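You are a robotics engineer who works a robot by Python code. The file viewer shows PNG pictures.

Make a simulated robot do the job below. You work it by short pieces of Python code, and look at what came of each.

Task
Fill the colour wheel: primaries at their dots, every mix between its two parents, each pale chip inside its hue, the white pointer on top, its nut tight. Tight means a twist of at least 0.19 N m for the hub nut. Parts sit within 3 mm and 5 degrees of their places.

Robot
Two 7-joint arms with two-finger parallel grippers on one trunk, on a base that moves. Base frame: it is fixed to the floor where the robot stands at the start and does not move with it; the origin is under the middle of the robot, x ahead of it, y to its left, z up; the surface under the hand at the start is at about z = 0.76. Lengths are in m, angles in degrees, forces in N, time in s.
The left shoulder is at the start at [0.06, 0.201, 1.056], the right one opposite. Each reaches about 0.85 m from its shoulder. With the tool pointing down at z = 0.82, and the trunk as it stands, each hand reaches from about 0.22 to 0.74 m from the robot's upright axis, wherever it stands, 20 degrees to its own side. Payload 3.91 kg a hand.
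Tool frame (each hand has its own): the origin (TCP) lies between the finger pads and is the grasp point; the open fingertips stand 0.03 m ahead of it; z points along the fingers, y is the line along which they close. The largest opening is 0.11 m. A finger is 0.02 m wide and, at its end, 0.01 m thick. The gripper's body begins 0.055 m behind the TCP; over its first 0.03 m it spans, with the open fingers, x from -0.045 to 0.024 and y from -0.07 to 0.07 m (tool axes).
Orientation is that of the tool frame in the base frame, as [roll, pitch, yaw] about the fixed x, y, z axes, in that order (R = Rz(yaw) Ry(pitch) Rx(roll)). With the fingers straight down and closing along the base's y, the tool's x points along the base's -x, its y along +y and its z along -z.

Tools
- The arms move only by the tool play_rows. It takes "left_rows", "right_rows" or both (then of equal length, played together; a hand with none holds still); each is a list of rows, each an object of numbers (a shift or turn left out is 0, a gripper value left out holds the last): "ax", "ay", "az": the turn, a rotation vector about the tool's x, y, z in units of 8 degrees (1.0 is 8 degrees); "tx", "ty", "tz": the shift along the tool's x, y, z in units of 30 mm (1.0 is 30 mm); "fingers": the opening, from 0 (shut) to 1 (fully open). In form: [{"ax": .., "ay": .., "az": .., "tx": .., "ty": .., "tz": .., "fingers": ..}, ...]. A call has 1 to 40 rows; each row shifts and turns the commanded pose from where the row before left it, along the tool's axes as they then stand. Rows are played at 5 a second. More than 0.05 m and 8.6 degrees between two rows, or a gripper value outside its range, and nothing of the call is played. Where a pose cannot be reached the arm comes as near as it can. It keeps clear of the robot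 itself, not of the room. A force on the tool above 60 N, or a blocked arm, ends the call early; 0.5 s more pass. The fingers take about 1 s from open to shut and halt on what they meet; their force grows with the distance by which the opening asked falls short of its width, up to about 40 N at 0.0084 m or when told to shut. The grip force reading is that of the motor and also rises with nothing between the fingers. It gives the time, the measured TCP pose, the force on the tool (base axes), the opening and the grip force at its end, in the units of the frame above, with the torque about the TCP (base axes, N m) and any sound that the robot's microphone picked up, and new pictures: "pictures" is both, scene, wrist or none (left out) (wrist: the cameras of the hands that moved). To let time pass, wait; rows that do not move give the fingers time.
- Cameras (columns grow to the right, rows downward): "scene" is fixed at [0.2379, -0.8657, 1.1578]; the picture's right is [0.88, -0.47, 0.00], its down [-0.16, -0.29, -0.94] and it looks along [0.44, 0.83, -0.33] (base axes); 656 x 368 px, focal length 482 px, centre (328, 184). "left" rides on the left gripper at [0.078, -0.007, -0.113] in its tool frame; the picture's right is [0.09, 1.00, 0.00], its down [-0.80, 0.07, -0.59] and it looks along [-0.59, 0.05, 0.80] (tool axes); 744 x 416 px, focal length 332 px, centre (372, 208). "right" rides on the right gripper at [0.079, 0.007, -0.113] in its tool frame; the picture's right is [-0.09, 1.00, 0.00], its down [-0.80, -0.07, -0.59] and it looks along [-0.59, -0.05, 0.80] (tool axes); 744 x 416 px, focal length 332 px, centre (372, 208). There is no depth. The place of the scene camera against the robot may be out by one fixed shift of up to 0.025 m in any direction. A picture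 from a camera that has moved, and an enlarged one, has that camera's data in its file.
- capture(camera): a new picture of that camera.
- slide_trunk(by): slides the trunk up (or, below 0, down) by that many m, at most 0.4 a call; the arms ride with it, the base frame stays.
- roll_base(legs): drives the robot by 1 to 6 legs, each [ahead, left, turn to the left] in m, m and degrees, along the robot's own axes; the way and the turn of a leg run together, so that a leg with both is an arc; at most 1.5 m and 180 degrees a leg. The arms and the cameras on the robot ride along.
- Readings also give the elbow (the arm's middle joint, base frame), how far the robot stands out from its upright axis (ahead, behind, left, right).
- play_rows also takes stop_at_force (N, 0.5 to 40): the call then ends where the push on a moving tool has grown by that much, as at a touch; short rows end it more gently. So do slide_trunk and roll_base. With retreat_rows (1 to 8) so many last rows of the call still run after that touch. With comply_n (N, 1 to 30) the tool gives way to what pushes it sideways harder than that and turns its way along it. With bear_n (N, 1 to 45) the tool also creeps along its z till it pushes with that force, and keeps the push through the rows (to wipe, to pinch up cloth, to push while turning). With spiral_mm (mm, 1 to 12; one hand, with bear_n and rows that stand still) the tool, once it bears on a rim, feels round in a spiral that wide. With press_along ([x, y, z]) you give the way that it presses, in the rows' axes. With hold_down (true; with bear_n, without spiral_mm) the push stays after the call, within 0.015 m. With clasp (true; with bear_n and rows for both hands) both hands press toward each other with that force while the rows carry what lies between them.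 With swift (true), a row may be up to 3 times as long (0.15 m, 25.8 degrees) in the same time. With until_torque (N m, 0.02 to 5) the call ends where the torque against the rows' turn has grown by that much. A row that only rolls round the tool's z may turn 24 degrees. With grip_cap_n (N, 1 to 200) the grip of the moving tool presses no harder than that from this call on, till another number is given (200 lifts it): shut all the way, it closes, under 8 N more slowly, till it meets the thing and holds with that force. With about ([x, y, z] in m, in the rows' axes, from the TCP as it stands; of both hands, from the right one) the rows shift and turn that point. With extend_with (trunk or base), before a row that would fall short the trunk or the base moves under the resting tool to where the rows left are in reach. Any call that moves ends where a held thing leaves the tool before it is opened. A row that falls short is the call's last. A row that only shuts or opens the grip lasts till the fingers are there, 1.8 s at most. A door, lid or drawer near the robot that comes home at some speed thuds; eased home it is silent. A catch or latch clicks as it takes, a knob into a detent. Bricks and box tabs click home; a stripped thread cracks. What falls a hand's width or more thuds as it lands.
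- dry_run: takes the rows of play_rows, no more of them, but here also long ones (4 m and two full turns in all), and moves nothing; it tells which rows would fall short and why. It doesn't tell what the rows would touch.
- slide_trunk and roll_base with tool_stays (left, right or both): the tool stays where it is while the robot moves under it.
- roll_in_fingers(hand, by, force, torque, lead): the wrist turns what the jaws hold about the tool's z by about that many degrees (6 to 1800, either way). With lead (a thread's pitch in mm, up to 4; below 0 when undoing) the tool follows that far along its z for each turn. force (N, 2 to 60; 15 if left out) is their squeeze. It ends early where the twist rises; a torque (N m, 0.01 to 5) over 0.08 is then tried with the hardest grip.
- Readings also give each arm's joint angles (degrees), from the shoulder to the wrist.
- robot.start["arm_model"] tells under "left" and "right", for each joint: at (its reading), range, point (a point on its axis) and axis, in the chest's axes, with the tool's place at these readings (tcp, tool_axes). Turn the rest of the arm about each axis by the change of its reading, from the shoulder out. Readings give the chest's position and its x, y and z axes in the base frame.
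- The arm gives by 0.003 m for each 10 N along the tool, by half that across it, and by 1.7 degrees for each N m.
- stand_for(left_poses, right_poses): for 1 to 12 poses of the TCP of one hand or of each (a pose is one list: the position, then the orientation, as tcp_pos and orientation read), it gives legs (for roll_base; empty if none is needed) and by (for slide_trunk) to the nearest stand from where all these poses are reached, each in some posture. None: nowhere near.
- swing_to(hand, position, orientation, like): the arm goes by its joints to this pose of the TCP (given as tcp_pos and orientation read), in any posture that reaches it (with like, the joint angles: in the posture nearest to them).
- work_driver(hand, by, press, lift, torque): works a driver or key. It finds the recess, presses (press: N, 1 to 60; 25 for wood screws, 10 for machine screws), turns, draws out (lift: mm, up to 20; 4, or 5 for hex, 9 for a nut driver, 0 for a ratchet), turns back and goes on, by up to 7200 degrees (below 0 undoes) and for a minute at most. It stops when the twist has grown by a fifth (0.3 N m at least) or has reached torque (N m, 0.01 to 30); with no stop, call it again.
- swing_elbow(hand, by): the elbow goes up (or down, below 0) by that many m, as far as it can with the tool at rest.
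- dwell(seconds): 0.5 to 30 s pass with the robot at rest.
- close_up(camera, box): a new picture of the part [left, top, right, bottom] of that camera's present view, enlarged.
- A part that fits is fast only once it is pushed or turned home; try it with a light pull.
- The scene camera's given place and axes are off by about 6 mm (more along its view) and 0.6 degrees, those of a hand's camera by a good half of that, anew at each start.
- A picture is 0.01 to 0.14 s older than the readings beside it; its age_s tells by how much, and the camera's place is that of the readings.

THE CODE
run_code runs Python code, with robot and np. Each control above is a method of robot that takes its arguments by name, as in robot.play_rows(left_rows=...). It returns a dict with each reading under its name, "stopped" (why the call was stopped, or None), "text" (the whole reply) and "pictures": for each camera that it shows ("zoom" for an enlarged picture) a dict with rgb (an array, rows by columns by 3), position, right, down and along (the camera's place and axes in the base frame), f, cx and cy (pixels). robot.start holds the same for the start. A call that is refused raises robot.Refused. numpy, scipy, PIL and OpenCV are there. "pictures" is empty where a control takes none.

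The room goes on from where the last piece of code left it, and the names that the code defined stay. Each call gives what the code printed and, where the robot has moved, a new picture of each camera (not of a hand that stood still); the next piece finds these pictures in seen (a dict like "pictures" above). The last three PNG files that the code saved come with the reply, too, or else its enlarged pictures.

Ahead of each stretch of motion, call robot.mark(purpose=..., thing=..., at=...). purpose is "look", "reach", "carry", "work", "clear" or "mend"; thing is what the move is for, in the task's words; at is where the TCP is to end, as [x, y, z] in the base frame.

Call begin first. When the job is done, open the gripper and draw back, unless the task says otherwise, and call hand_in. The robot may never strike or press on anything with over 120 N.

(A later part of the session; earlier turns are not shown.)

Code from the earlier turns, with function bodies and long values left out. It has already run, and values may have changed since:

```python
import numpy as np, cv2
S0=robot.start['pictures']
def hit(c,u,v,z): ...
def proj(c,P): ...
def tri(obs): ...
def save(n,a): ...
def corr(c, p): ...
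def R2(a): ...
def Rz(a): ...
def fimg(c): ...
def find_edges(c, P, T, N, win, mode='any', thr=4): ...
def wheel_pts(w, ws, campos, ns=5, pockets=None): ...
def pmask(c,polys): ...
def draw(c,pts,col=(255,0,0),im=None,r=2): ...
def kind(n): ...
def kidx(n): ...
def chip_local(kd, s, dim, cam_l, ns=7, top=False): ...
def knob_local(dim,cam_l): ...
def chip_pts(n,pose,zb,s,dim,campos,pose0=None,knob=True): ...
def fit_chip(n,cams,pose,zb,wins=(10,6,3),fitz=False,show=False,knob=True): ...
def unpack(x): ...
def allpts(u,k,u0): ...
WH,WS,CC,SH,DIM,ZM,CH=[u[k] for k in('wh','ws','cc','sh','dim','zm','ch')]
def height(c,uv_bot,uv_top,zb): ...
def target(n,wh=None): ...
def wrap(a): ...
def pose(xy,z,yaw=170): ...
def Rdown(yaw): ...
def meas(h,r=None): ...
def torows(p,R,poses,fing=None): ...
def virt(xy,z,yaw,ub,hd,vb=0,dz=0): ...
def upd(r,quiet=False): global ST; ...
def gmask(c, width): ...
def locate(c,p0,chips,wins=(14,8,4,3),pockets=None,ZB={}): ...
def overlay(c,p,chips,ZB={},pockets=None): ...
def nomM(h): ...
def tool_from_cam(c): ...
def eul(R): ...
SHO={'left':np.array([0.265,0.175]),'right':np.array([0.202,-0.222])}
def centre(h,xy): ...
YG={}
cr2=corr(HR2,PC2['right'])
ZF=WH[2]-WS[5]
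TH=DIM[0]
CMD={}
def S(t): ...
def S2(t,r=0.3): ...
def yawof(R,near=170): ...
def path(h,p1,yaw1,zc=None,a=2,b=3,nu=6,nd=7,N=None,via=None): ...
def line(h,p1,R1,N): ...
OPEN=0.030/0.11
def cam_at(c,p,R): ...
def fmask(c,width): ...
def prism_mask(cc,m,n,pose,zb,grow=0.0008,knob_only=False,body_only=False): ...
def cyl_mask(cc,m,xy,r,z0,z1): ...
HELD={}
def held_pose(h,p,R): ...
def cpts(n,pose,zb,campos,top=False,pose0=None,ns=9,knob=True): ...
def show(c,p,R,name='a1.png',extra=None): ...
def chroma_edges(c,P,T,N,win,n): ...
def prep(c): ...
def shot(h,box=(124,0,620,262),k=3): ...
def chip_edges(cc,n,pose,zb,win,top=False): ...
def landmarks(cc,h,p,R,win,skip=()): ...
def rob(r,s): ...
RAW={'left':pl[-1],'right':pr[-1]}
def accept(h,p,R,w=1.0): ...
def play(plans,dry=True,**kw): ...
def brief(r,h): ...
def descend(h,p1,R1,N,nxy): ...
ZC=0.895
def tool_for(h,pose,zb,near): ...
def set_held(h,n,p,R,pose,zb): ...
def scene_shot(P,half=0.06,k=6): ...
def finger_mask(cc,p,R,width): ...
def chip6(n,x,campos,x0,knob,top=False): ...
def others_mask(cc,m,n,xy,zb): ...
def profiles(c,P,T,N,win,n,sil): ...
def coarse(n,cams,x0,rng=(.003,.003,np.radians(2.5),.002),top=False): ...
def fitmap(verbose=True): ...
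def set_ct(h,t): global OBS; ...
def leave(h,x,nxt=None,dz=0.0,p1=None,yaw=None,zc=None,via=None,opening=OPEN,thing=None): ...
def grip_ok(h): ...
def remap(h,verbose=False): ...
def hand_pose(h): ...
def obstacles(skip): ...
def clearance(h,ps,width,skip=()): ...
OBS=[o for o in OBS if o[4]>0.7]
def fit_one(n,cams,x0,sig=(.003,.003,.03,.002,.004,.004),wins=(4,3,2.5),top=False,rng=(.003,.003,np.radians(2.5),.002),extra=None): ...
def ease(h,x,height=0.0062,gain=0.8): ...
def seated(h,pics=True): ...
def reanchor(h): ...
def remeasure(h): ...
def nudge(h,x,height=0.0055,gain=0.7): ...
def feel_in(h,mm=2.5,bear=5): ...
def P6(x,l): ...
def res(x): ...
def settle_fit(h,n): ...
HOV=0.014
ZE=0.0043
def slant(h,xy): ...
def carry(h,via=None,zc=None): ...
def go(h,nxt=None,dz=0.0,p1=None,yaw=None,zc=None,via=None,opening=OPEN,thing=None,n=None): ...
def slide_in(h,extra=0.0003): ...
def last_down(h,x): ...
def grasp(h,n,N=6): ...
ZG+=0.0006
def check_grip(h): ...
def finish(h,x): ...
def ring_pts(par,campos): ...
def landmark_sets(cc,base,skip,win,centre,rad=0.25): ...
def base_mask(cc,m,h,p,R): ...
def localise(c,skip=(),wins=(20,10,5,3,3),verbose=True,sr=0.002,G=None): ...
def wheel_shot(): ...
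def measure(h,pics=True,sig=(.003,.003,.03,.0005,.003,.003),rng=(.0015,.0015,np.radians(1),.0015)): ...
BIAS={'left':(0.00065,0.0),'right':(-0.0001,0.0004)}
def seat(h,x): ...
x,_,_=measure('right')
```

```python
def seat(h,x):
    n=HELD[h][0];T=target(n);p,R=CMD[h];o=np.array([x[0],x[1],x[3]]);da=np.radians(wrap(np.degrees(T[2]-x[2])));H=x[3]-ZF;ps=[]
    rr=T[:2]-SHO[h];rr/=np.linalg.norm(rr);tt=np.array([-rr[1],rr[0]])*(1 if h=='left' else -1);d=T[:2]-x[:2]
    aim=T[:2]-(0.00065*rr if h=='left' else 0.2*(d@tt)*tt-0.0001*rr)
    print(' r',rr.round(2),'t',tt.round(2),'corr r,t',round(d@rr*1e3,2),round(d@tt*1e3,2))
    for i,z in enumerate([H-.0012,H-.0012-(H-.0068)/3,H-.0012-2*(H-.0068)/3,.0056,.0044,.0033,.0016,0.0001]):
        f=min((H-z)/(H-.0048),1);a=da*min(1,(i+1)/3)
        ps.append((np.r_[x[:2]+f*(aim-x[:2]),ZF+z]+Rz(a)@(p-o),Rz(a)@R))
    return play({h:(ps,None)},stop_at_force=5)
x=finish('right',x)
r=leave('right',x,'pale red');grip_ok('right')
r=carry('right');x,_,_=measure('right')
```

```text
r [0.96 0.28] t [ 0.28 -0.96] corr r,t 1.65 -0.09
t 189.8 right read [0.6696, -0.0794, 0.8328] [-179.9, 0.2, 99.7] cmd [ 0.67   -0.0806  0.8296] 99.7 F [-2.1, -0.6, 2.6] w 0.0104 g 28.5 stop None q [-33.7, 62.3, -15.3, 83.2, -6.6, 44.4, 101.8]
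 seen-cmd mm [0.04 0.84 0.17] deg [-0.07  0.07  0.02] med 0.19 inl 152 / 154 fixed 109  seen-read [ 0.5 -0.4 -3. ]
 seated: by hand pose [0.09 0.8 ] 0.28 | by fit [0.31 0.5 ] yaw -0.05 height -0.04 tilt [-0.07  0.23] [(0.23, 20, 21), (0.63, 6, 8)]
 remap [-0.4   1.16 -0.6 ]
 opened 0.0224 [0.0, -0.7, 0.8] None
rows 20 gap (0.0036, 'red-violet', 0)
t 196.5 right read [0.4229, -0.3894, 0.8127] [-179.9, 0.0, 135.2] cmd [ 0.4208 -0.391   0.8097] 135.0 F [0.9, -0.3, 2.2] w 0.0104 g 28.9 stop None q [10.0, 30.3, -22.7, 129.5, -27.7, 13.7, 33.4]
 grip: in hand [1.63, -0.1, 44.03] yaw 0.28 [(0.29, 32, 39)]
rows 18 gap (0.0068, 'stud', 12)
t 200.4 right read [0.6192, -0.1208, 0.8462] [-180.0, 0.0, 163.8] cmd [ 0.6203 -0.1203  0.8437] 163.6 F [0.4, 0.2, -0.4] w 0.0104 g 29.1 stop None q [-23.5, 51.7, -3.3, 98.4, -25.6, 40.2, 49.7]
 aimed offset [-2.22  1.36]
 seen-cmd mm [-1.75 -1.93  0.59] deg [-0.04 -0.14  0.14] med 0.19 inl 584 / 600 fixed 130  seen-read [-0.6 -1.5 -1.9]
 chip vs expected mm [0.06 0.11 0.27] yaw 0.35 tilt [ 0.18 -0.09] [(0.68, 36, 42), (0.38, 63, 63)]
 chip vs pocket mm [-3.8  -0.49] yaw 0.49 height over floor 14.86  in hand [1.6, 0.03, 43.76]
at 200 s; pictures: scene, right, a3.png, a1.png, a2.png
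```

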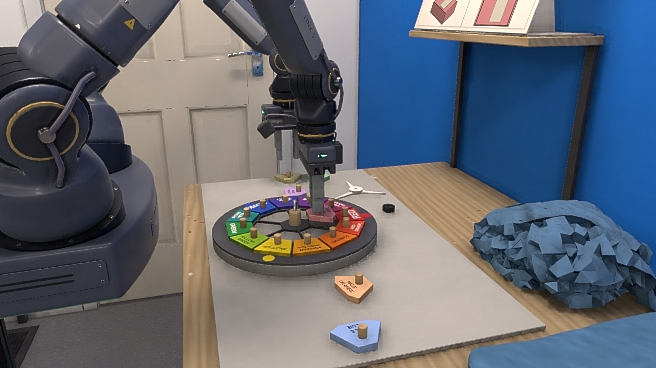

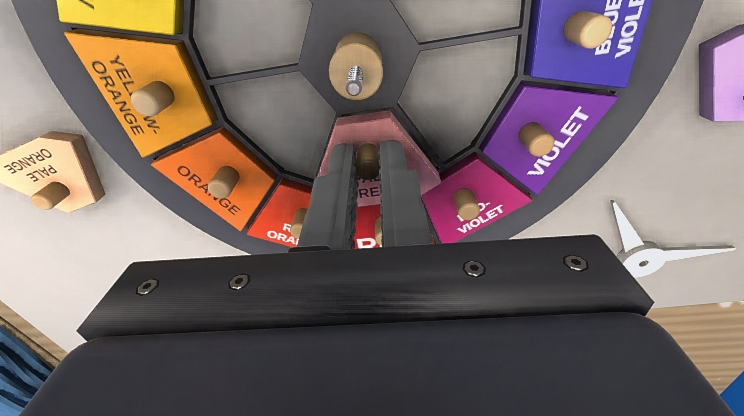

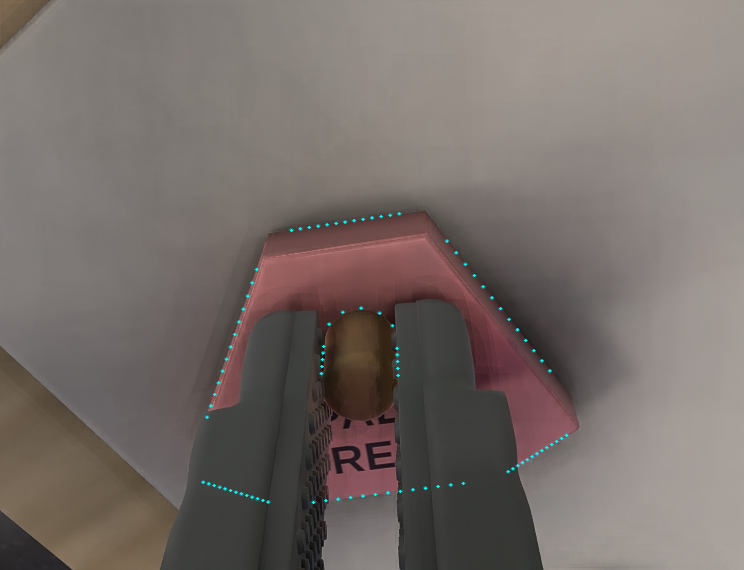

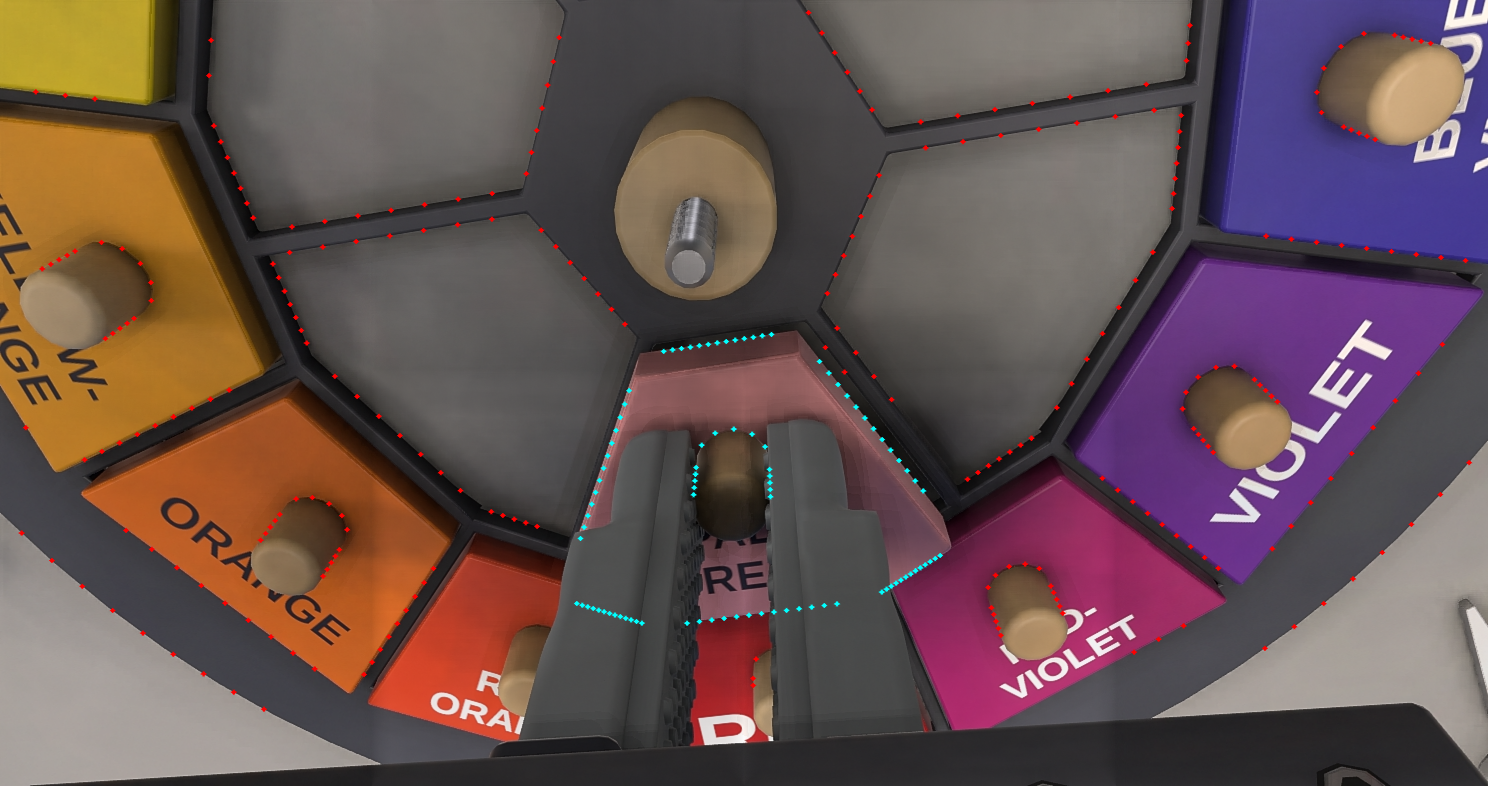

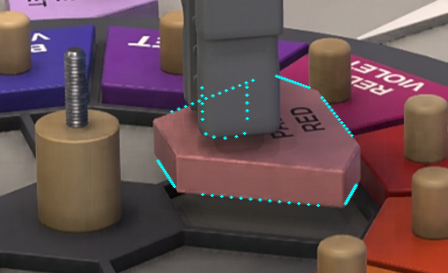

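```python
def carry(h,via=None,zc=None):
    n=HELD[h][0];T=target(n);near=yawof(CMD[h][1])+wrap(np.degrees(T[2]-CH[n][2]));s=slant(h,T)
    p1,yaw=tool_for(h,T,ZF+HOV,near);pf=p1-[0,0,HOV];p1[:2]-=s*(HOV-ZE)
    rest=[m for m in CH if m!=n]+['wheel']
    for b in(3,4,5):
        ps=path(h,p1,yaw,zc or ZC,via=via,b=b);N=len(ps)
        ps=[(p-np.r_[s*np.clip(p[2]-p1[2],0,0.035)*S((i-2)/(N-9)),0],R) for i,(p,R) in enumerate(ps)]
        gs=clearance(h,ps,0.012,skip=rest)
        if gs[0]>0.0095: break
    g=clearance(h,ps,0.012);print('rows',len(ps),'gap',g,'stud',gs);assert g[0]>0.002 and gs[0]>0.007
    robot.mark(purpose='carry',thing=n+' chip',at=[float(v) for v in pf])
    r=play({h:(ps,None)});print(' aimed offset',(-s*(HOV-ZE)*1e3).round(2));return r
x=finish('right',x)
r=leave('right',x,'pale orange');grip_ok('right')
r=carry('right');x,_,_=measure('right')
```

```text
r [0.97 0.23] t [ 0.23 -0.97] corr r,t 3.81 0.41
t 202.4 right read [0.6251, -0.1192, 0.8357] [-179.9, -0.1, 163.3] cmd [ 0.6245 -0.1207  0.8338] 163.2 F [-0.1, 0.5, 0.2] w 0.0104 g 29.7 stop stopped in row 7 (right hand): the force on the tool changed by as much as was asked; the commanded pose now lies on the row's line, as far along as the tool got q [-23.2, 53.5, -3.5, 96.9, -25.5, 39.7, 49.9]
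   >> stopped in row 7 (right hand): the force on the tool changed by as much as was asked; the commanded pose now lies on the row's line, as far along as the tool got
 seen-cmd mm [-0.33 -0.69  0.88] deg [ 0.04 -0.03  0.04] med 0.16 inl 256 / 260 fixed 133  seen-read [-0.9 -2.2 -1. ]
 seated: by hand pose [1.7  0.41] 5.24 | by fit [2.03 0.2 ] yaw -0.39 height 5.07 tilt [ 0.03 -0.09] [(0.19, 12, 12), (0.09, 23, 24)]
 CAUGHT
 seen-cmd mm [-0.33 -0.68  0.88] deg [ 0.04 -0.03  0.05] med 0.16 inl 255 / 260 fixed 133  seen-read [-0.9 -2.2 -1. ]
 chip vs pocket mm [1.7  0.42] yaw 0.04 height over floor 5.24
t 203.5 right read [0.622, -0.1215, 0.8346] [-179.9, -0.1, 163.3] cmd [ 0.6222 -0.1218  0.8332] 163.3 F [-0.5, 0.1, -0.2] w 0.0104 g 28.7 stop None q [-23.3, 53.5, -3.7, 97.5, -25.6, 39.2, 50.1]
 seen-cmd mm [-0.23  0.08 -0.  ] deg [ 0.01 -0.    0.  ] med 0.17 inl 251 / 254 fixed 126  seen-read [-0.1 -0.3 -1.4]
 chip vs pocket mm [-0.51  0.02] yaw 0.04 height over floor 3.73
Traceback (most recent call last):
  File "code65", line 14, in <module>
    x=finish('right',x)
  File "code59", line 17, in finish
    print(' CAUGHT');x=slide_in(h);assert x[3]-ZF<0.0035,'still high'
                                          ^^^^^^^^^^^^^^
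AssertionError: still high
at 204 s; pictures: scene, right, s_pale_red.png
```

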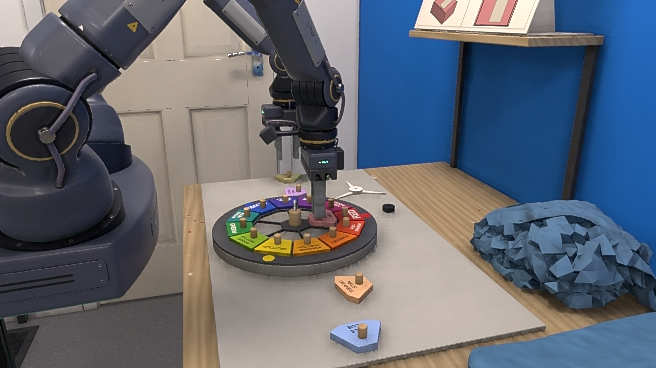

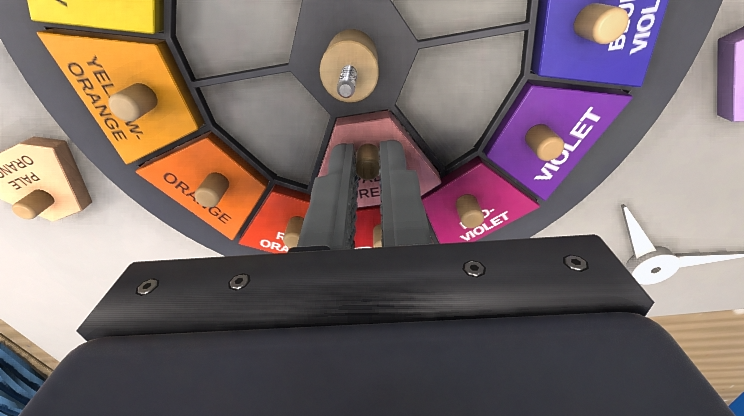

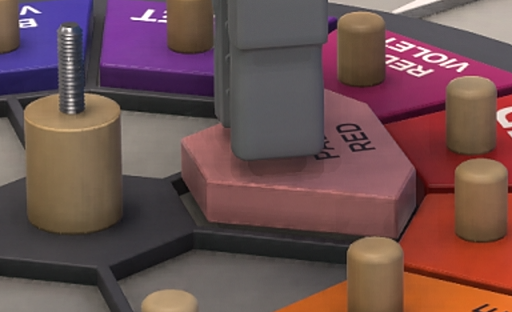

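```python
def last_down(h,x):
    p,R=CMD[h];d=x[3]-ZF-0.0004
    r=play({h:([(p-[0,0,d*f],R) for f in(.4,.75,1)],None)},stop_at_force=8);x,hh=seated(h);assert hh<0.0015
    p,R=CMD[h];RAW[h]=(RAW[h][0],Rdown(yawof(R)));CMD[h]=(np.r_[x[:2],x[3]]-R@HELD[h][1],R);reanchor(h);RAW[h]=(RAW[h][0],R)
    return x
h='right';q,zb=held_pose(h,*CMD[h]);x=last_down(h,np.r_[q,zb,0,0])
HOV=0.009
def slant(h,xy): return np.zeros(2)
r=leave('right',x,'pale orange');grip_ok('right')
r=carry('right');x,_,_=measure('right')
```

```text
t 204.4 right read [0.6217, -0.1194, 0.8336] [-179.8, 0.0, 163.3] cmd [ 0.6219 -0.1218  0.8299] 163.3 F [1.4, -1.3, 2.6] w 0.0104 g 28.8 stop None q [-23.4, 54.0, -3.9, 97.4, -25.7, 38.8, 50.3]
 seen-cmd mm [-0.38  0.62  0.2 ] deg [-0.1   0.02  0.01] med 0.14 inl 244 / 247 fixed 123  seen-read [-0.1 -1.7 -3.5]
 seated: by hand pose [-0.91  0.56] 0.6 | by fit [-0.53  0.31] yaw -0.24 height 0.37 tilt [ 0.01 -0.06] [(0.14, 12, 12), (0.08, 23, 24)]
 opened 0.0226 [-0.2, -0.2, 0.2] None
rows 13 gap (0.0036, 'pale orange', 12)
t 209.9 right read [0.5848, -0.3264, 0.8126] [179.8, 0.1, 135.1] cmd [ 0.585  -0.3276  0.8097] 135.0 F [0.4, 0.4, 1.9] w 0.0105 g 28.6 stop None q [-2.3, 44.5, -13.8, 105.1, -20.6, 30.0, 46.4]
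 grip: in hand [1.72, -0.06, 42.64] yaw -0.09 [(0.35, 50, 56)]
rows 25 gap (0.0044, 'orange', 24) stud (0.0119, 'hub', 24)
t 215.2 right read [0.5947, -0.1499, 0.8385] [179.9, -0.1, -117.0] cmd [ 0.5924 -0.1519  0.8373] 242.8 F [-0.6, -0.3, 0.4] w 0.0105 g 29.2 stop None q [-9.7, 49.3, 10.4, 105.0, -43.6, 41.3, -17.8]
 aimed offset [-0. -0.]
 seen-cmd mm [ 1.52  0.37 -1.46] deg [0.03 0.05 0.1 ] med 0.22 inl 586 / 614 fixed 126  seen-read [-0.7 -1.6 -2.6]
 chip vs expected mm [-0.21 -0.09 -0.15] yaw -0.86 tilt [0.01 0.1 ] [(0.24, 52, 52), (0.44, 17, 17)]
 chip vs pocket mm [1.28 0.3 ] yaw -0.75 height over floor 7.39  in hand [1.89, 0.08, 42.79]
at 215 s; pictures: scene, right, a3.png, a1.png, a2.png
```

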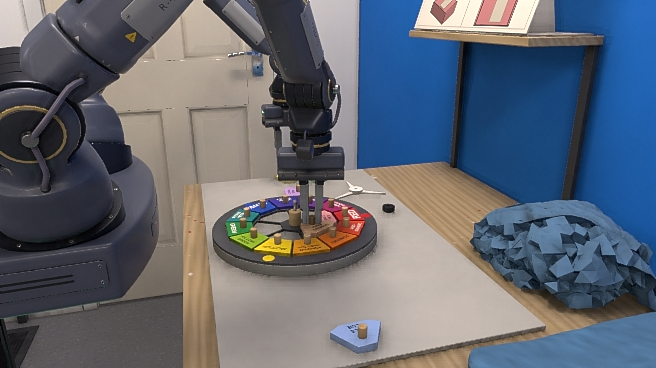

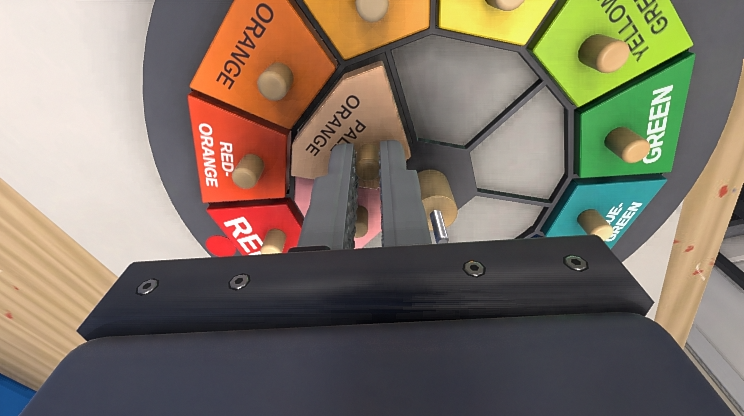

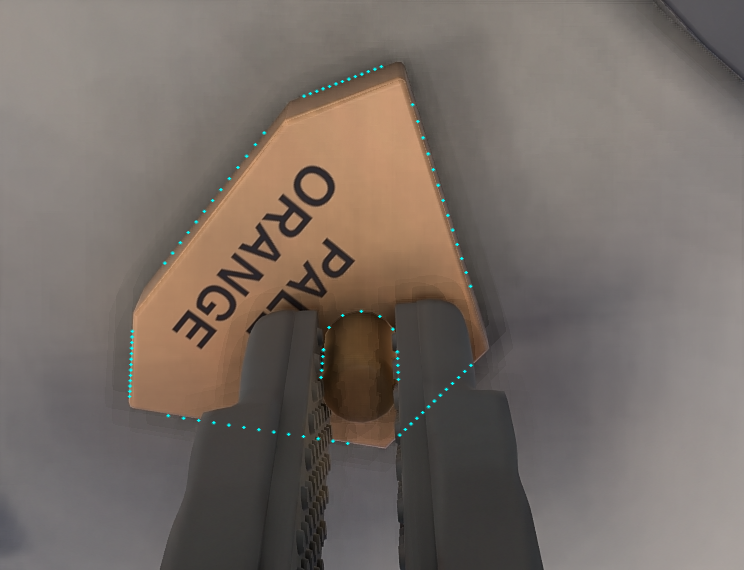

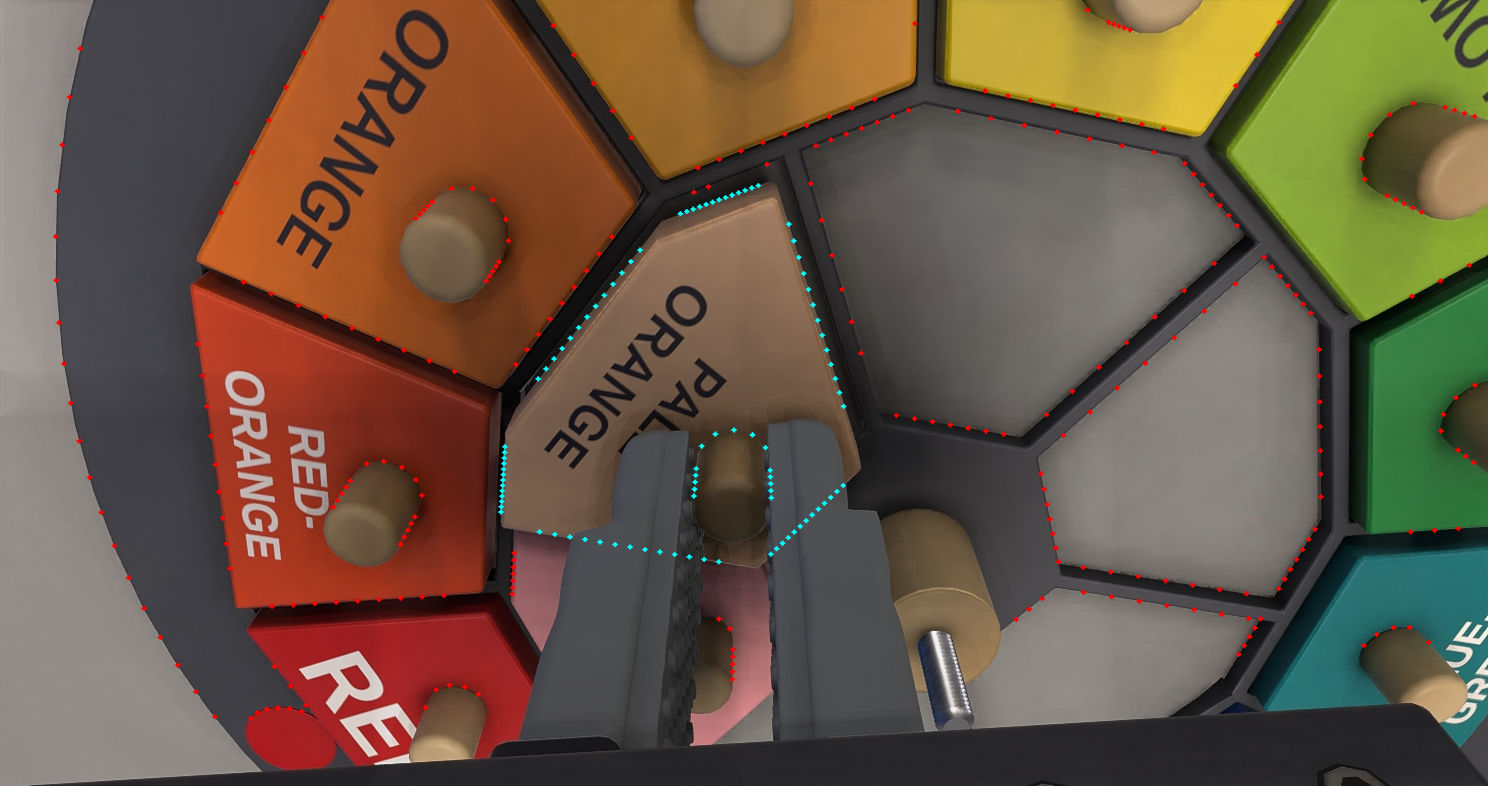

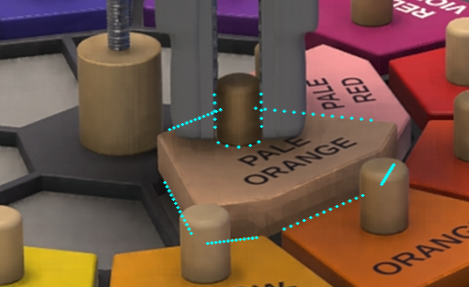

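```python
def enter(h,x):
    n=HELD[h][0];T=target(n);p,R=CMD[h];o=np.array([x[0],x[1],x[3]]);da=np.radians(wrap(np.degrees(T[2]-x[2])));H=x[3]-ZF;ps=[]
    zs=[H-(H-.0048)*.3,H-(H-.0048)*.7,.0046,.0034,.0018,.0003]
    for z,f in zip(zs,(.45,.85,.9,.9,.9,.9)):
        ps.append((np.r_[x[:2]+f*(T[:2]-x[:2]),ZF+z]+Rz(da*f)@(p-o),Rz(da*f)@R))
    return play({h:(ps,None)},stop_at_force=5)
def finish(h,x):
    T=target(HELD[h][0])
    if np.linalg.norm(x[:2]-T[:2])>0.0006 or x[3]-ZF>0.008:
        nudge(h,x,height=0.0057,gain=0.8);x=remeasure(h)
    r=enter(h,x);x,hh=seated(h)
    if hh>0.0015:
        print(' CAUGHT');x=slide_in(h);assert x[3]-ZF<0.0040,'still high'
        return last_down(h,x)
    if r['stopped']:
        R=Rdown(yawof(CMD[h][1]));CMD[h]=(np.r_[x[:2],x[3]]-R@HELD[h][1],R);RAW[h]=(RAW[h][0],R);reanchor(h)
    remap(h);return x
x=finish('right',x)
r=leave('right',x,'pale blue');grip_ok('right')
r=carry('right');x,_,_=measure('right')
```

```text
nudge [-1.04 -0.23 -1.69]
t 216.3 right read [0.5923, -0.1498, 0.8359] [179.9, -0.2, -116.6] cmd [ 0.5929 -0.1518  0.8342] 243.7 F [0.1, 0.4, 0.4] w 0.0105 g 28.4 stop None q [-9.7, 49.4, 10.2, 105.3, -43.9, 40.9, -18.0]
 seen-cmd mm [-1.05  0.06 -0.31] deg [-0.02  0.1  -0.25] med 0.18 inl 257 / 274 fixed 115  seen-read [-0.4 -1.9 -2. ]
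 chip vs pocket mm [-0.88  0.11] yaw -0.25 height over floor 5.39
t 217.8 right read [0.5932, -0.1502, 0.8326] [179.6, 0.2, -116.2] cmd [ 0.5927 -0.1518  0.8288] 243.6 F [-0.9, 0.9, -0.1] w 0.0105 g 28.8 stop None q [-9.1, 49.9, 10.2, 105.4, -44.2, 40.1, -18.7]
 seen-cmd mm [-0.18 -0.96  0.68] deg [ 0.36 -0.02  0.29] med 0.19 inl 236 / 257 fixed 110  seen-read [-0.7 -2.6 -3.1]
 seated: by hand pose [-0.24 -0.68] 0.97 | by fit [ 0.12 -0.58] yaw 0.39 height 0.62 tilt [ 0.04 -0.01] [(0.09, 15, 15), (0.12, 10, 10)]
 remap [ 0.18 -0.04  1.63]
 opened 0.0226 [-0.1, 0.2, -0.3] None
rows 16 gap (0.0036, 'pale blue', 15)
t 223.4 right read [0.5207, -0.4393, 0.812] [179.9, 0.2, -155.1] cmd [ 0.5212 -0.439   0.8097] 205.0 F [0.4, 0.5, 1.2] w 0.0104 g 33.8 stop None q [25.9, 36.6, -0.3, 107.4, -34.8, 31.7, -30.7]
 grip: in hand [-3.22, 0.07, 43.44] yaw 0.7 [(0.18, 34, 37)]
rows 20 gap (0.0043, 'blue', 19) stud (0.0101, 'hub', 18)
t 225.5 right read [0.5343, -0.328, 0.893] [-179.7, -0.1, -147.3] cmd [ 0.5348 -0.3277  0.8907] 212.8 F [0.5, -0.3, 0.2] w 0.0001 g 30.3 stop stopped in row 9 (right hand): the held thing left the tool; the commanded pose is now the measured one q [9.5, 26.4, 4.6, 115.5, -34.9, 41.4, -19.8]
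   >> heard: thud
   >> stopped in row 9 (right hand): the held thing left the tool; the commanded pose is now the measured one
 aimed offset [-0. -0.]
 seen-cmd mm [-1.71 -2.98  1.74] deg [ 0.18 -0.05  0.01] med 0.19 inl 345 / 351 fixed 32  seen-read [-1.2 -2.7 -0.6]
 chip vs expected mm [0.82 0.5  1.38] yaw 2.16 tilt [-0.1  -0.06] [(1.41, 5, 10), (1.4, 8, 17)]
 chip vs pocket mm [ -28.73 -257.99] yaw -15.61 height over floor 64.68  in hand [-4.17, 0.05, 42.05]
at 226 s; pictures: scene, right, a3.png, a1.png, a2.png
```

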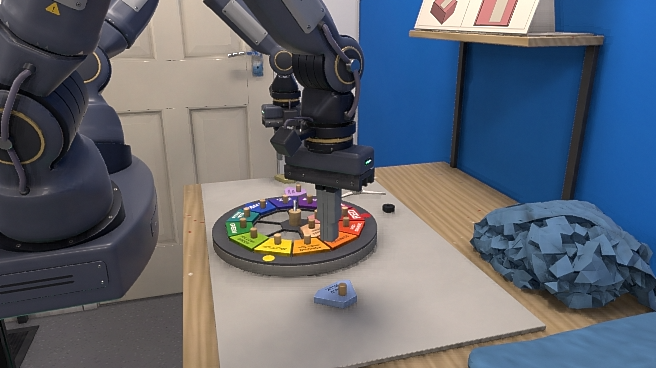

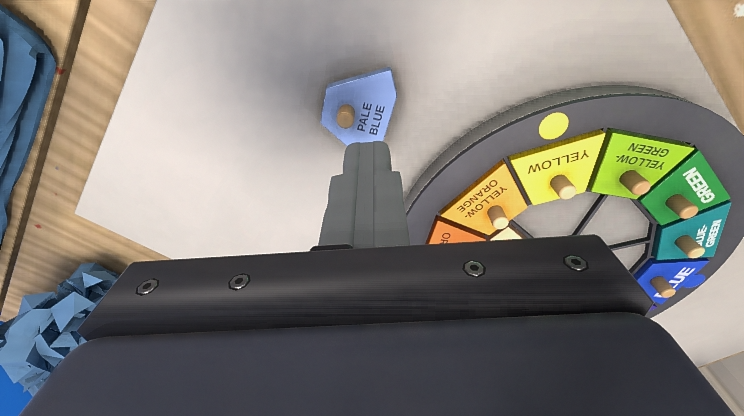

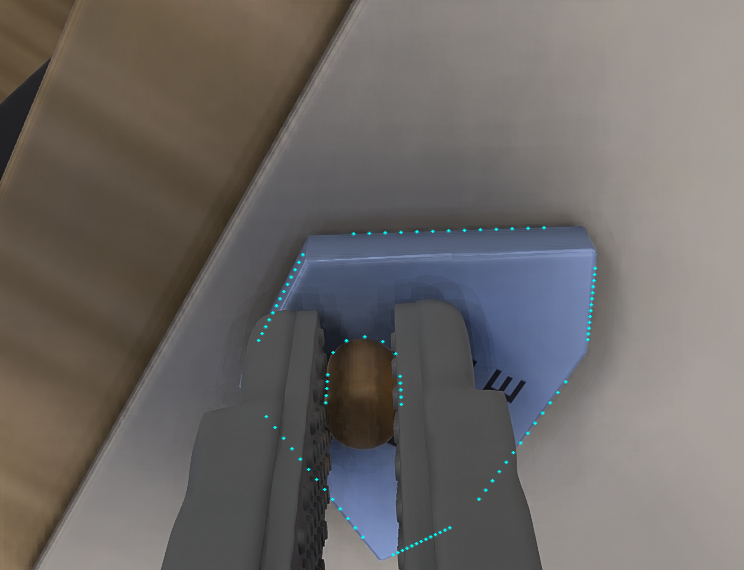

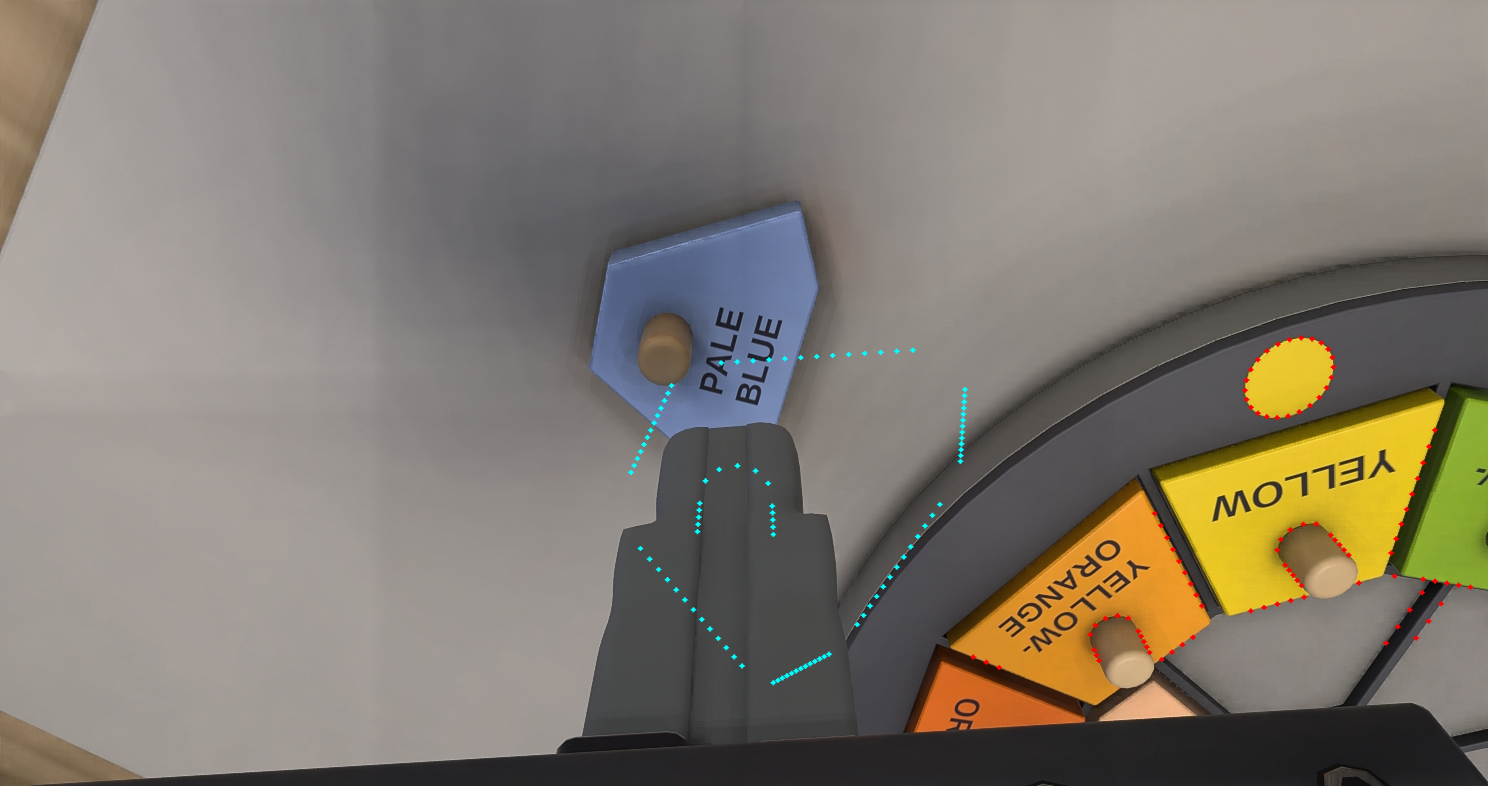

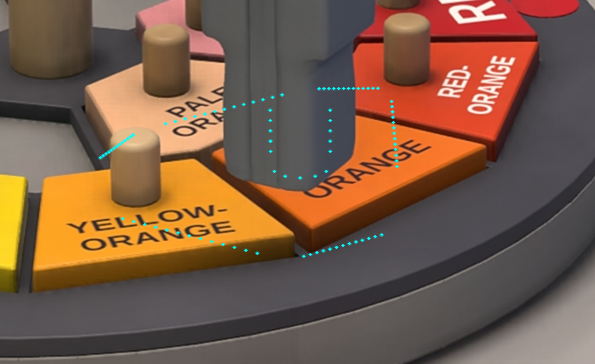

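```python
h='right';n='pale blue';HELD.pop(h);OBS.pop()
c=shot(h);p,R=localise(c,skip=(n,));CMD[h]=(p,R);cc=cam_at(c,p,R);cc['mask']=c['gm'].copy()
K=hit(cc,664,360,ZM+TH+0.016);A=hit(cc,818,288,ZM+TH);B=hit(cc,777,423,ZM+TH);t=(B-A)[:2];nn=np.array([t[1],-t[0]]);nn/=np.linalg.norm(nn)
if nn@(A-K)[:2]<0: nn=-nn
x0=np.r_[K[:2],np.arctan2(nn[1],nn[0]),ZM,0,0];G=scene_shot(np.r_[K[:2],ZM+.01],k=7);G['mask']=np.zeros(G['rgb'].shape[:2],np.uint8)
x,qual,pts=fit_one(n,[cc,G],x0,(.003,.003,.05,.0005,.01,.01),rng=(.003,.003,np.radians(4),.001))
print(x[:2],np.degrees(x[2]),x[3]-ZM,np.degrees(x[4:]),qual);show(c,p,R,'a1.png',pts[0]);save('a2.png',draw(G,proj(G,pts[1]),col=(0,255,255),r=1))
print('turn',wrap(np.degrees(target(n)[2]-x[2])),yawof(R))
```

```text
seen-cmd mm [-0.12 -0.09 -0.2 ] deg [ 0.06 -0.03 -0.02] med 0.25 inl 96 / 96 fixed 32  seen-read [-1.3 -2.8 -0.8]
[ 0.54779902 -0.34227444] 103.30272880578542 0.00012559532796985184 [-0.39311216  0.42143381] [(0.32, 57, 70), (0.38, 91, 93)]
turn 4.3730466152641725 212.7854330169498
at 226 s; pictures: a1.png, a2.png
```

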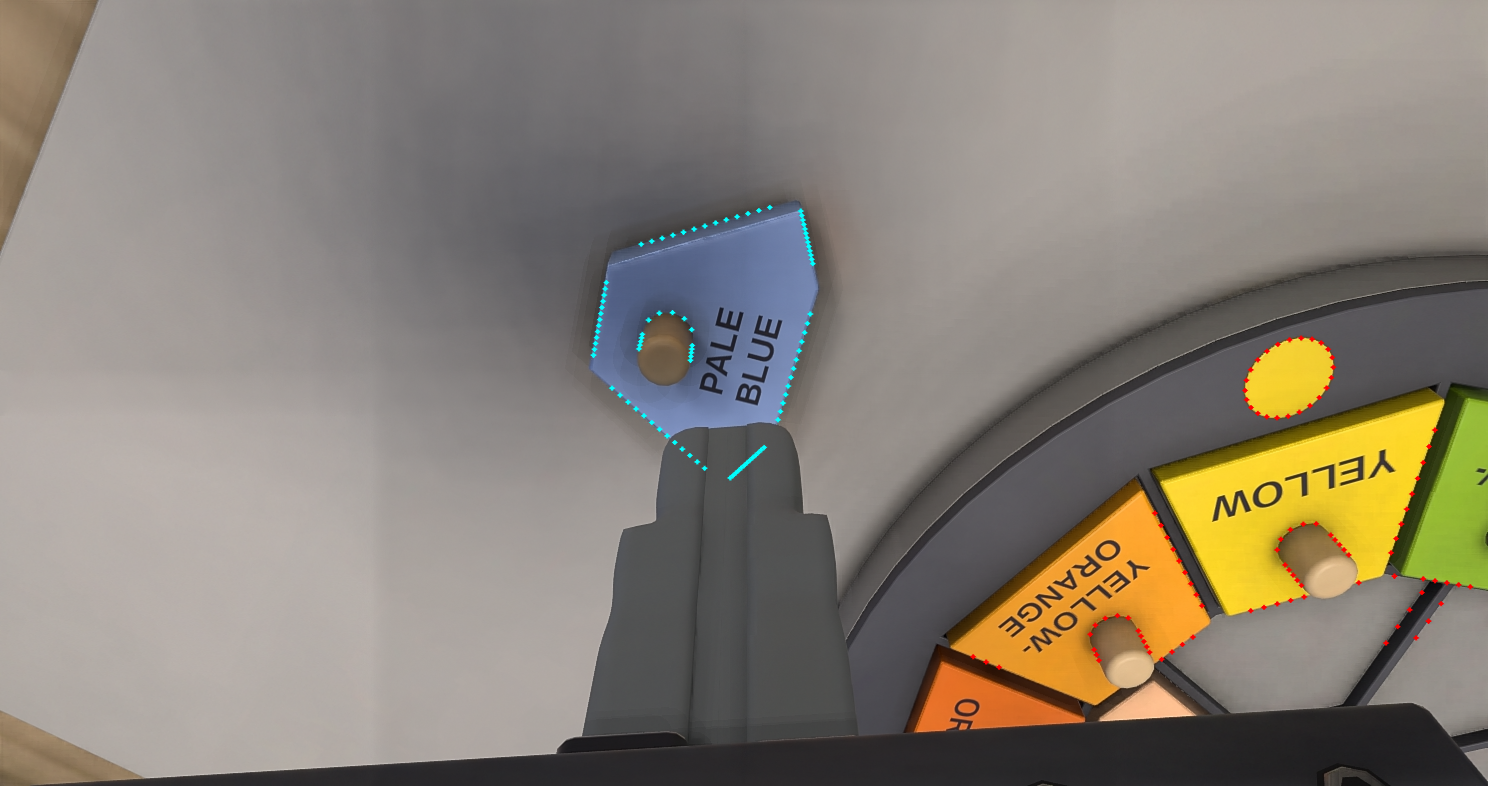

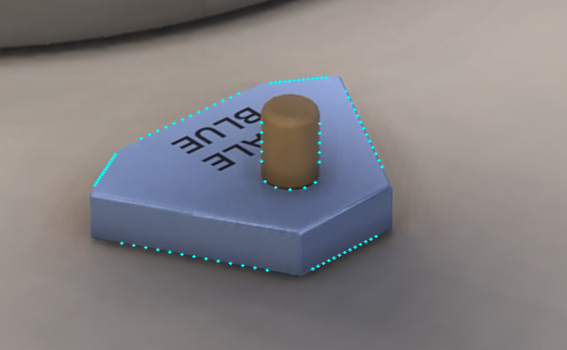

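```python
CH[n]=x[:3].copy();YG[n]=228.;GRIP=22
RAW[h]=(RAW[h][0],Rdown(yawof(R)));reanchor(h);RAW[h]=(RAW[h][0],R)
p1=np.r_[CH[n][:2],ZG-0.0008];robot.mark(purpose='mend',thing='pale blue chip',at=[float(v) for v in p1])
ps=descend(h,p1,Rdown(YG[n]),10,5)
r=play({h:(ps+[ps[-1]],[OPEN]+[None]*9+[0])},grip_cap_n=GRIP);set_held(h,n,*CMD[h],CH[n],ZM);grip_ok(h)
```

```text
t 229.1 right read [0.5489, -0.3373, 0.8126] [-179.9, 0.0, -132.1] cmd [ 0.5478 -0.3423  0.8089] 228.0 F [0.0, -1.4, 1.8] w 0.0105 g 20.0 stop None q [12.8, 40.1, 2.0, 111.8, -43.6, 31.2, -29.8]
 grip: in hand [0.85, -0.12, 42.34] yaw -0.69 [(0.47, 45, 49)]
at 229 s; pictures: scene, right, a3.png
```

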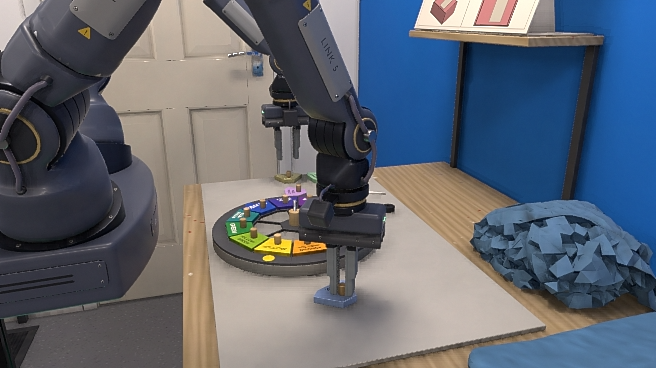

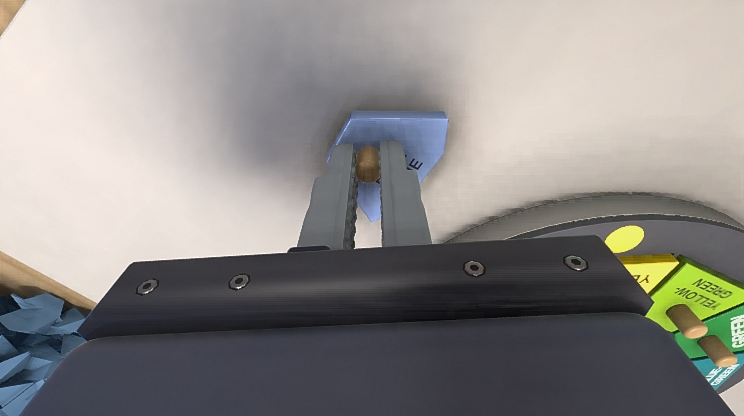

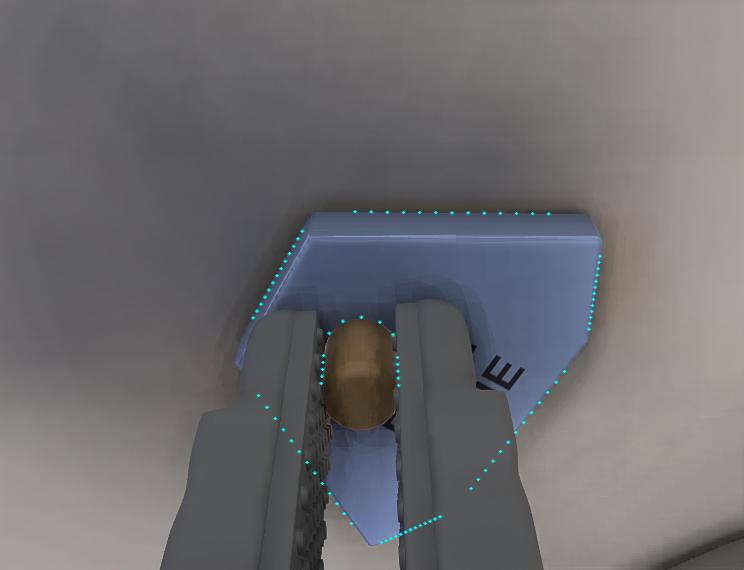

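```python
r=carry('right');assert r['stopped'] is None
x,_,_=measure('right')
```

```text
rows 16 gap (0.0043, 'blue', 15) stud (0.0119, 'stud', 9)
t 232.6 right read [0.566, -0.0676, 0.8404] [-179.8, 0.1, -126.8] cmd [ 0.5658 -0.0699  0.837 ] 233.1 F [0.1, 0.1, -0.3] w 0.0105 g 20.3 stop None q [-22.5, 52.6, 9.3, 106.1, -41.7, 39.3, 3.5]
 aimed offset [-0. -0.]
 seen-cmd mm [-0.19  0.94  0.05] deg [ 0.01 -0.24  0.04] med 0.18 inl 626 / 634 fixed 82  seen-read [-0.4 -1.4 -3.3]
 chip vs expected mm [ 0.03  0.05 -0.16] yaw 0.1 tilt [-0.21 -0.07] [(0.65, 36, 49), (0.53, 47, 47)]
 chip vs pocket mm [0.02 1.  ] yaw 0.14 height over floor 8.88  in hand [0.79, -0.11, 42.5]
at 233 s; pictures: scene, right, a1.png, a2.png
```

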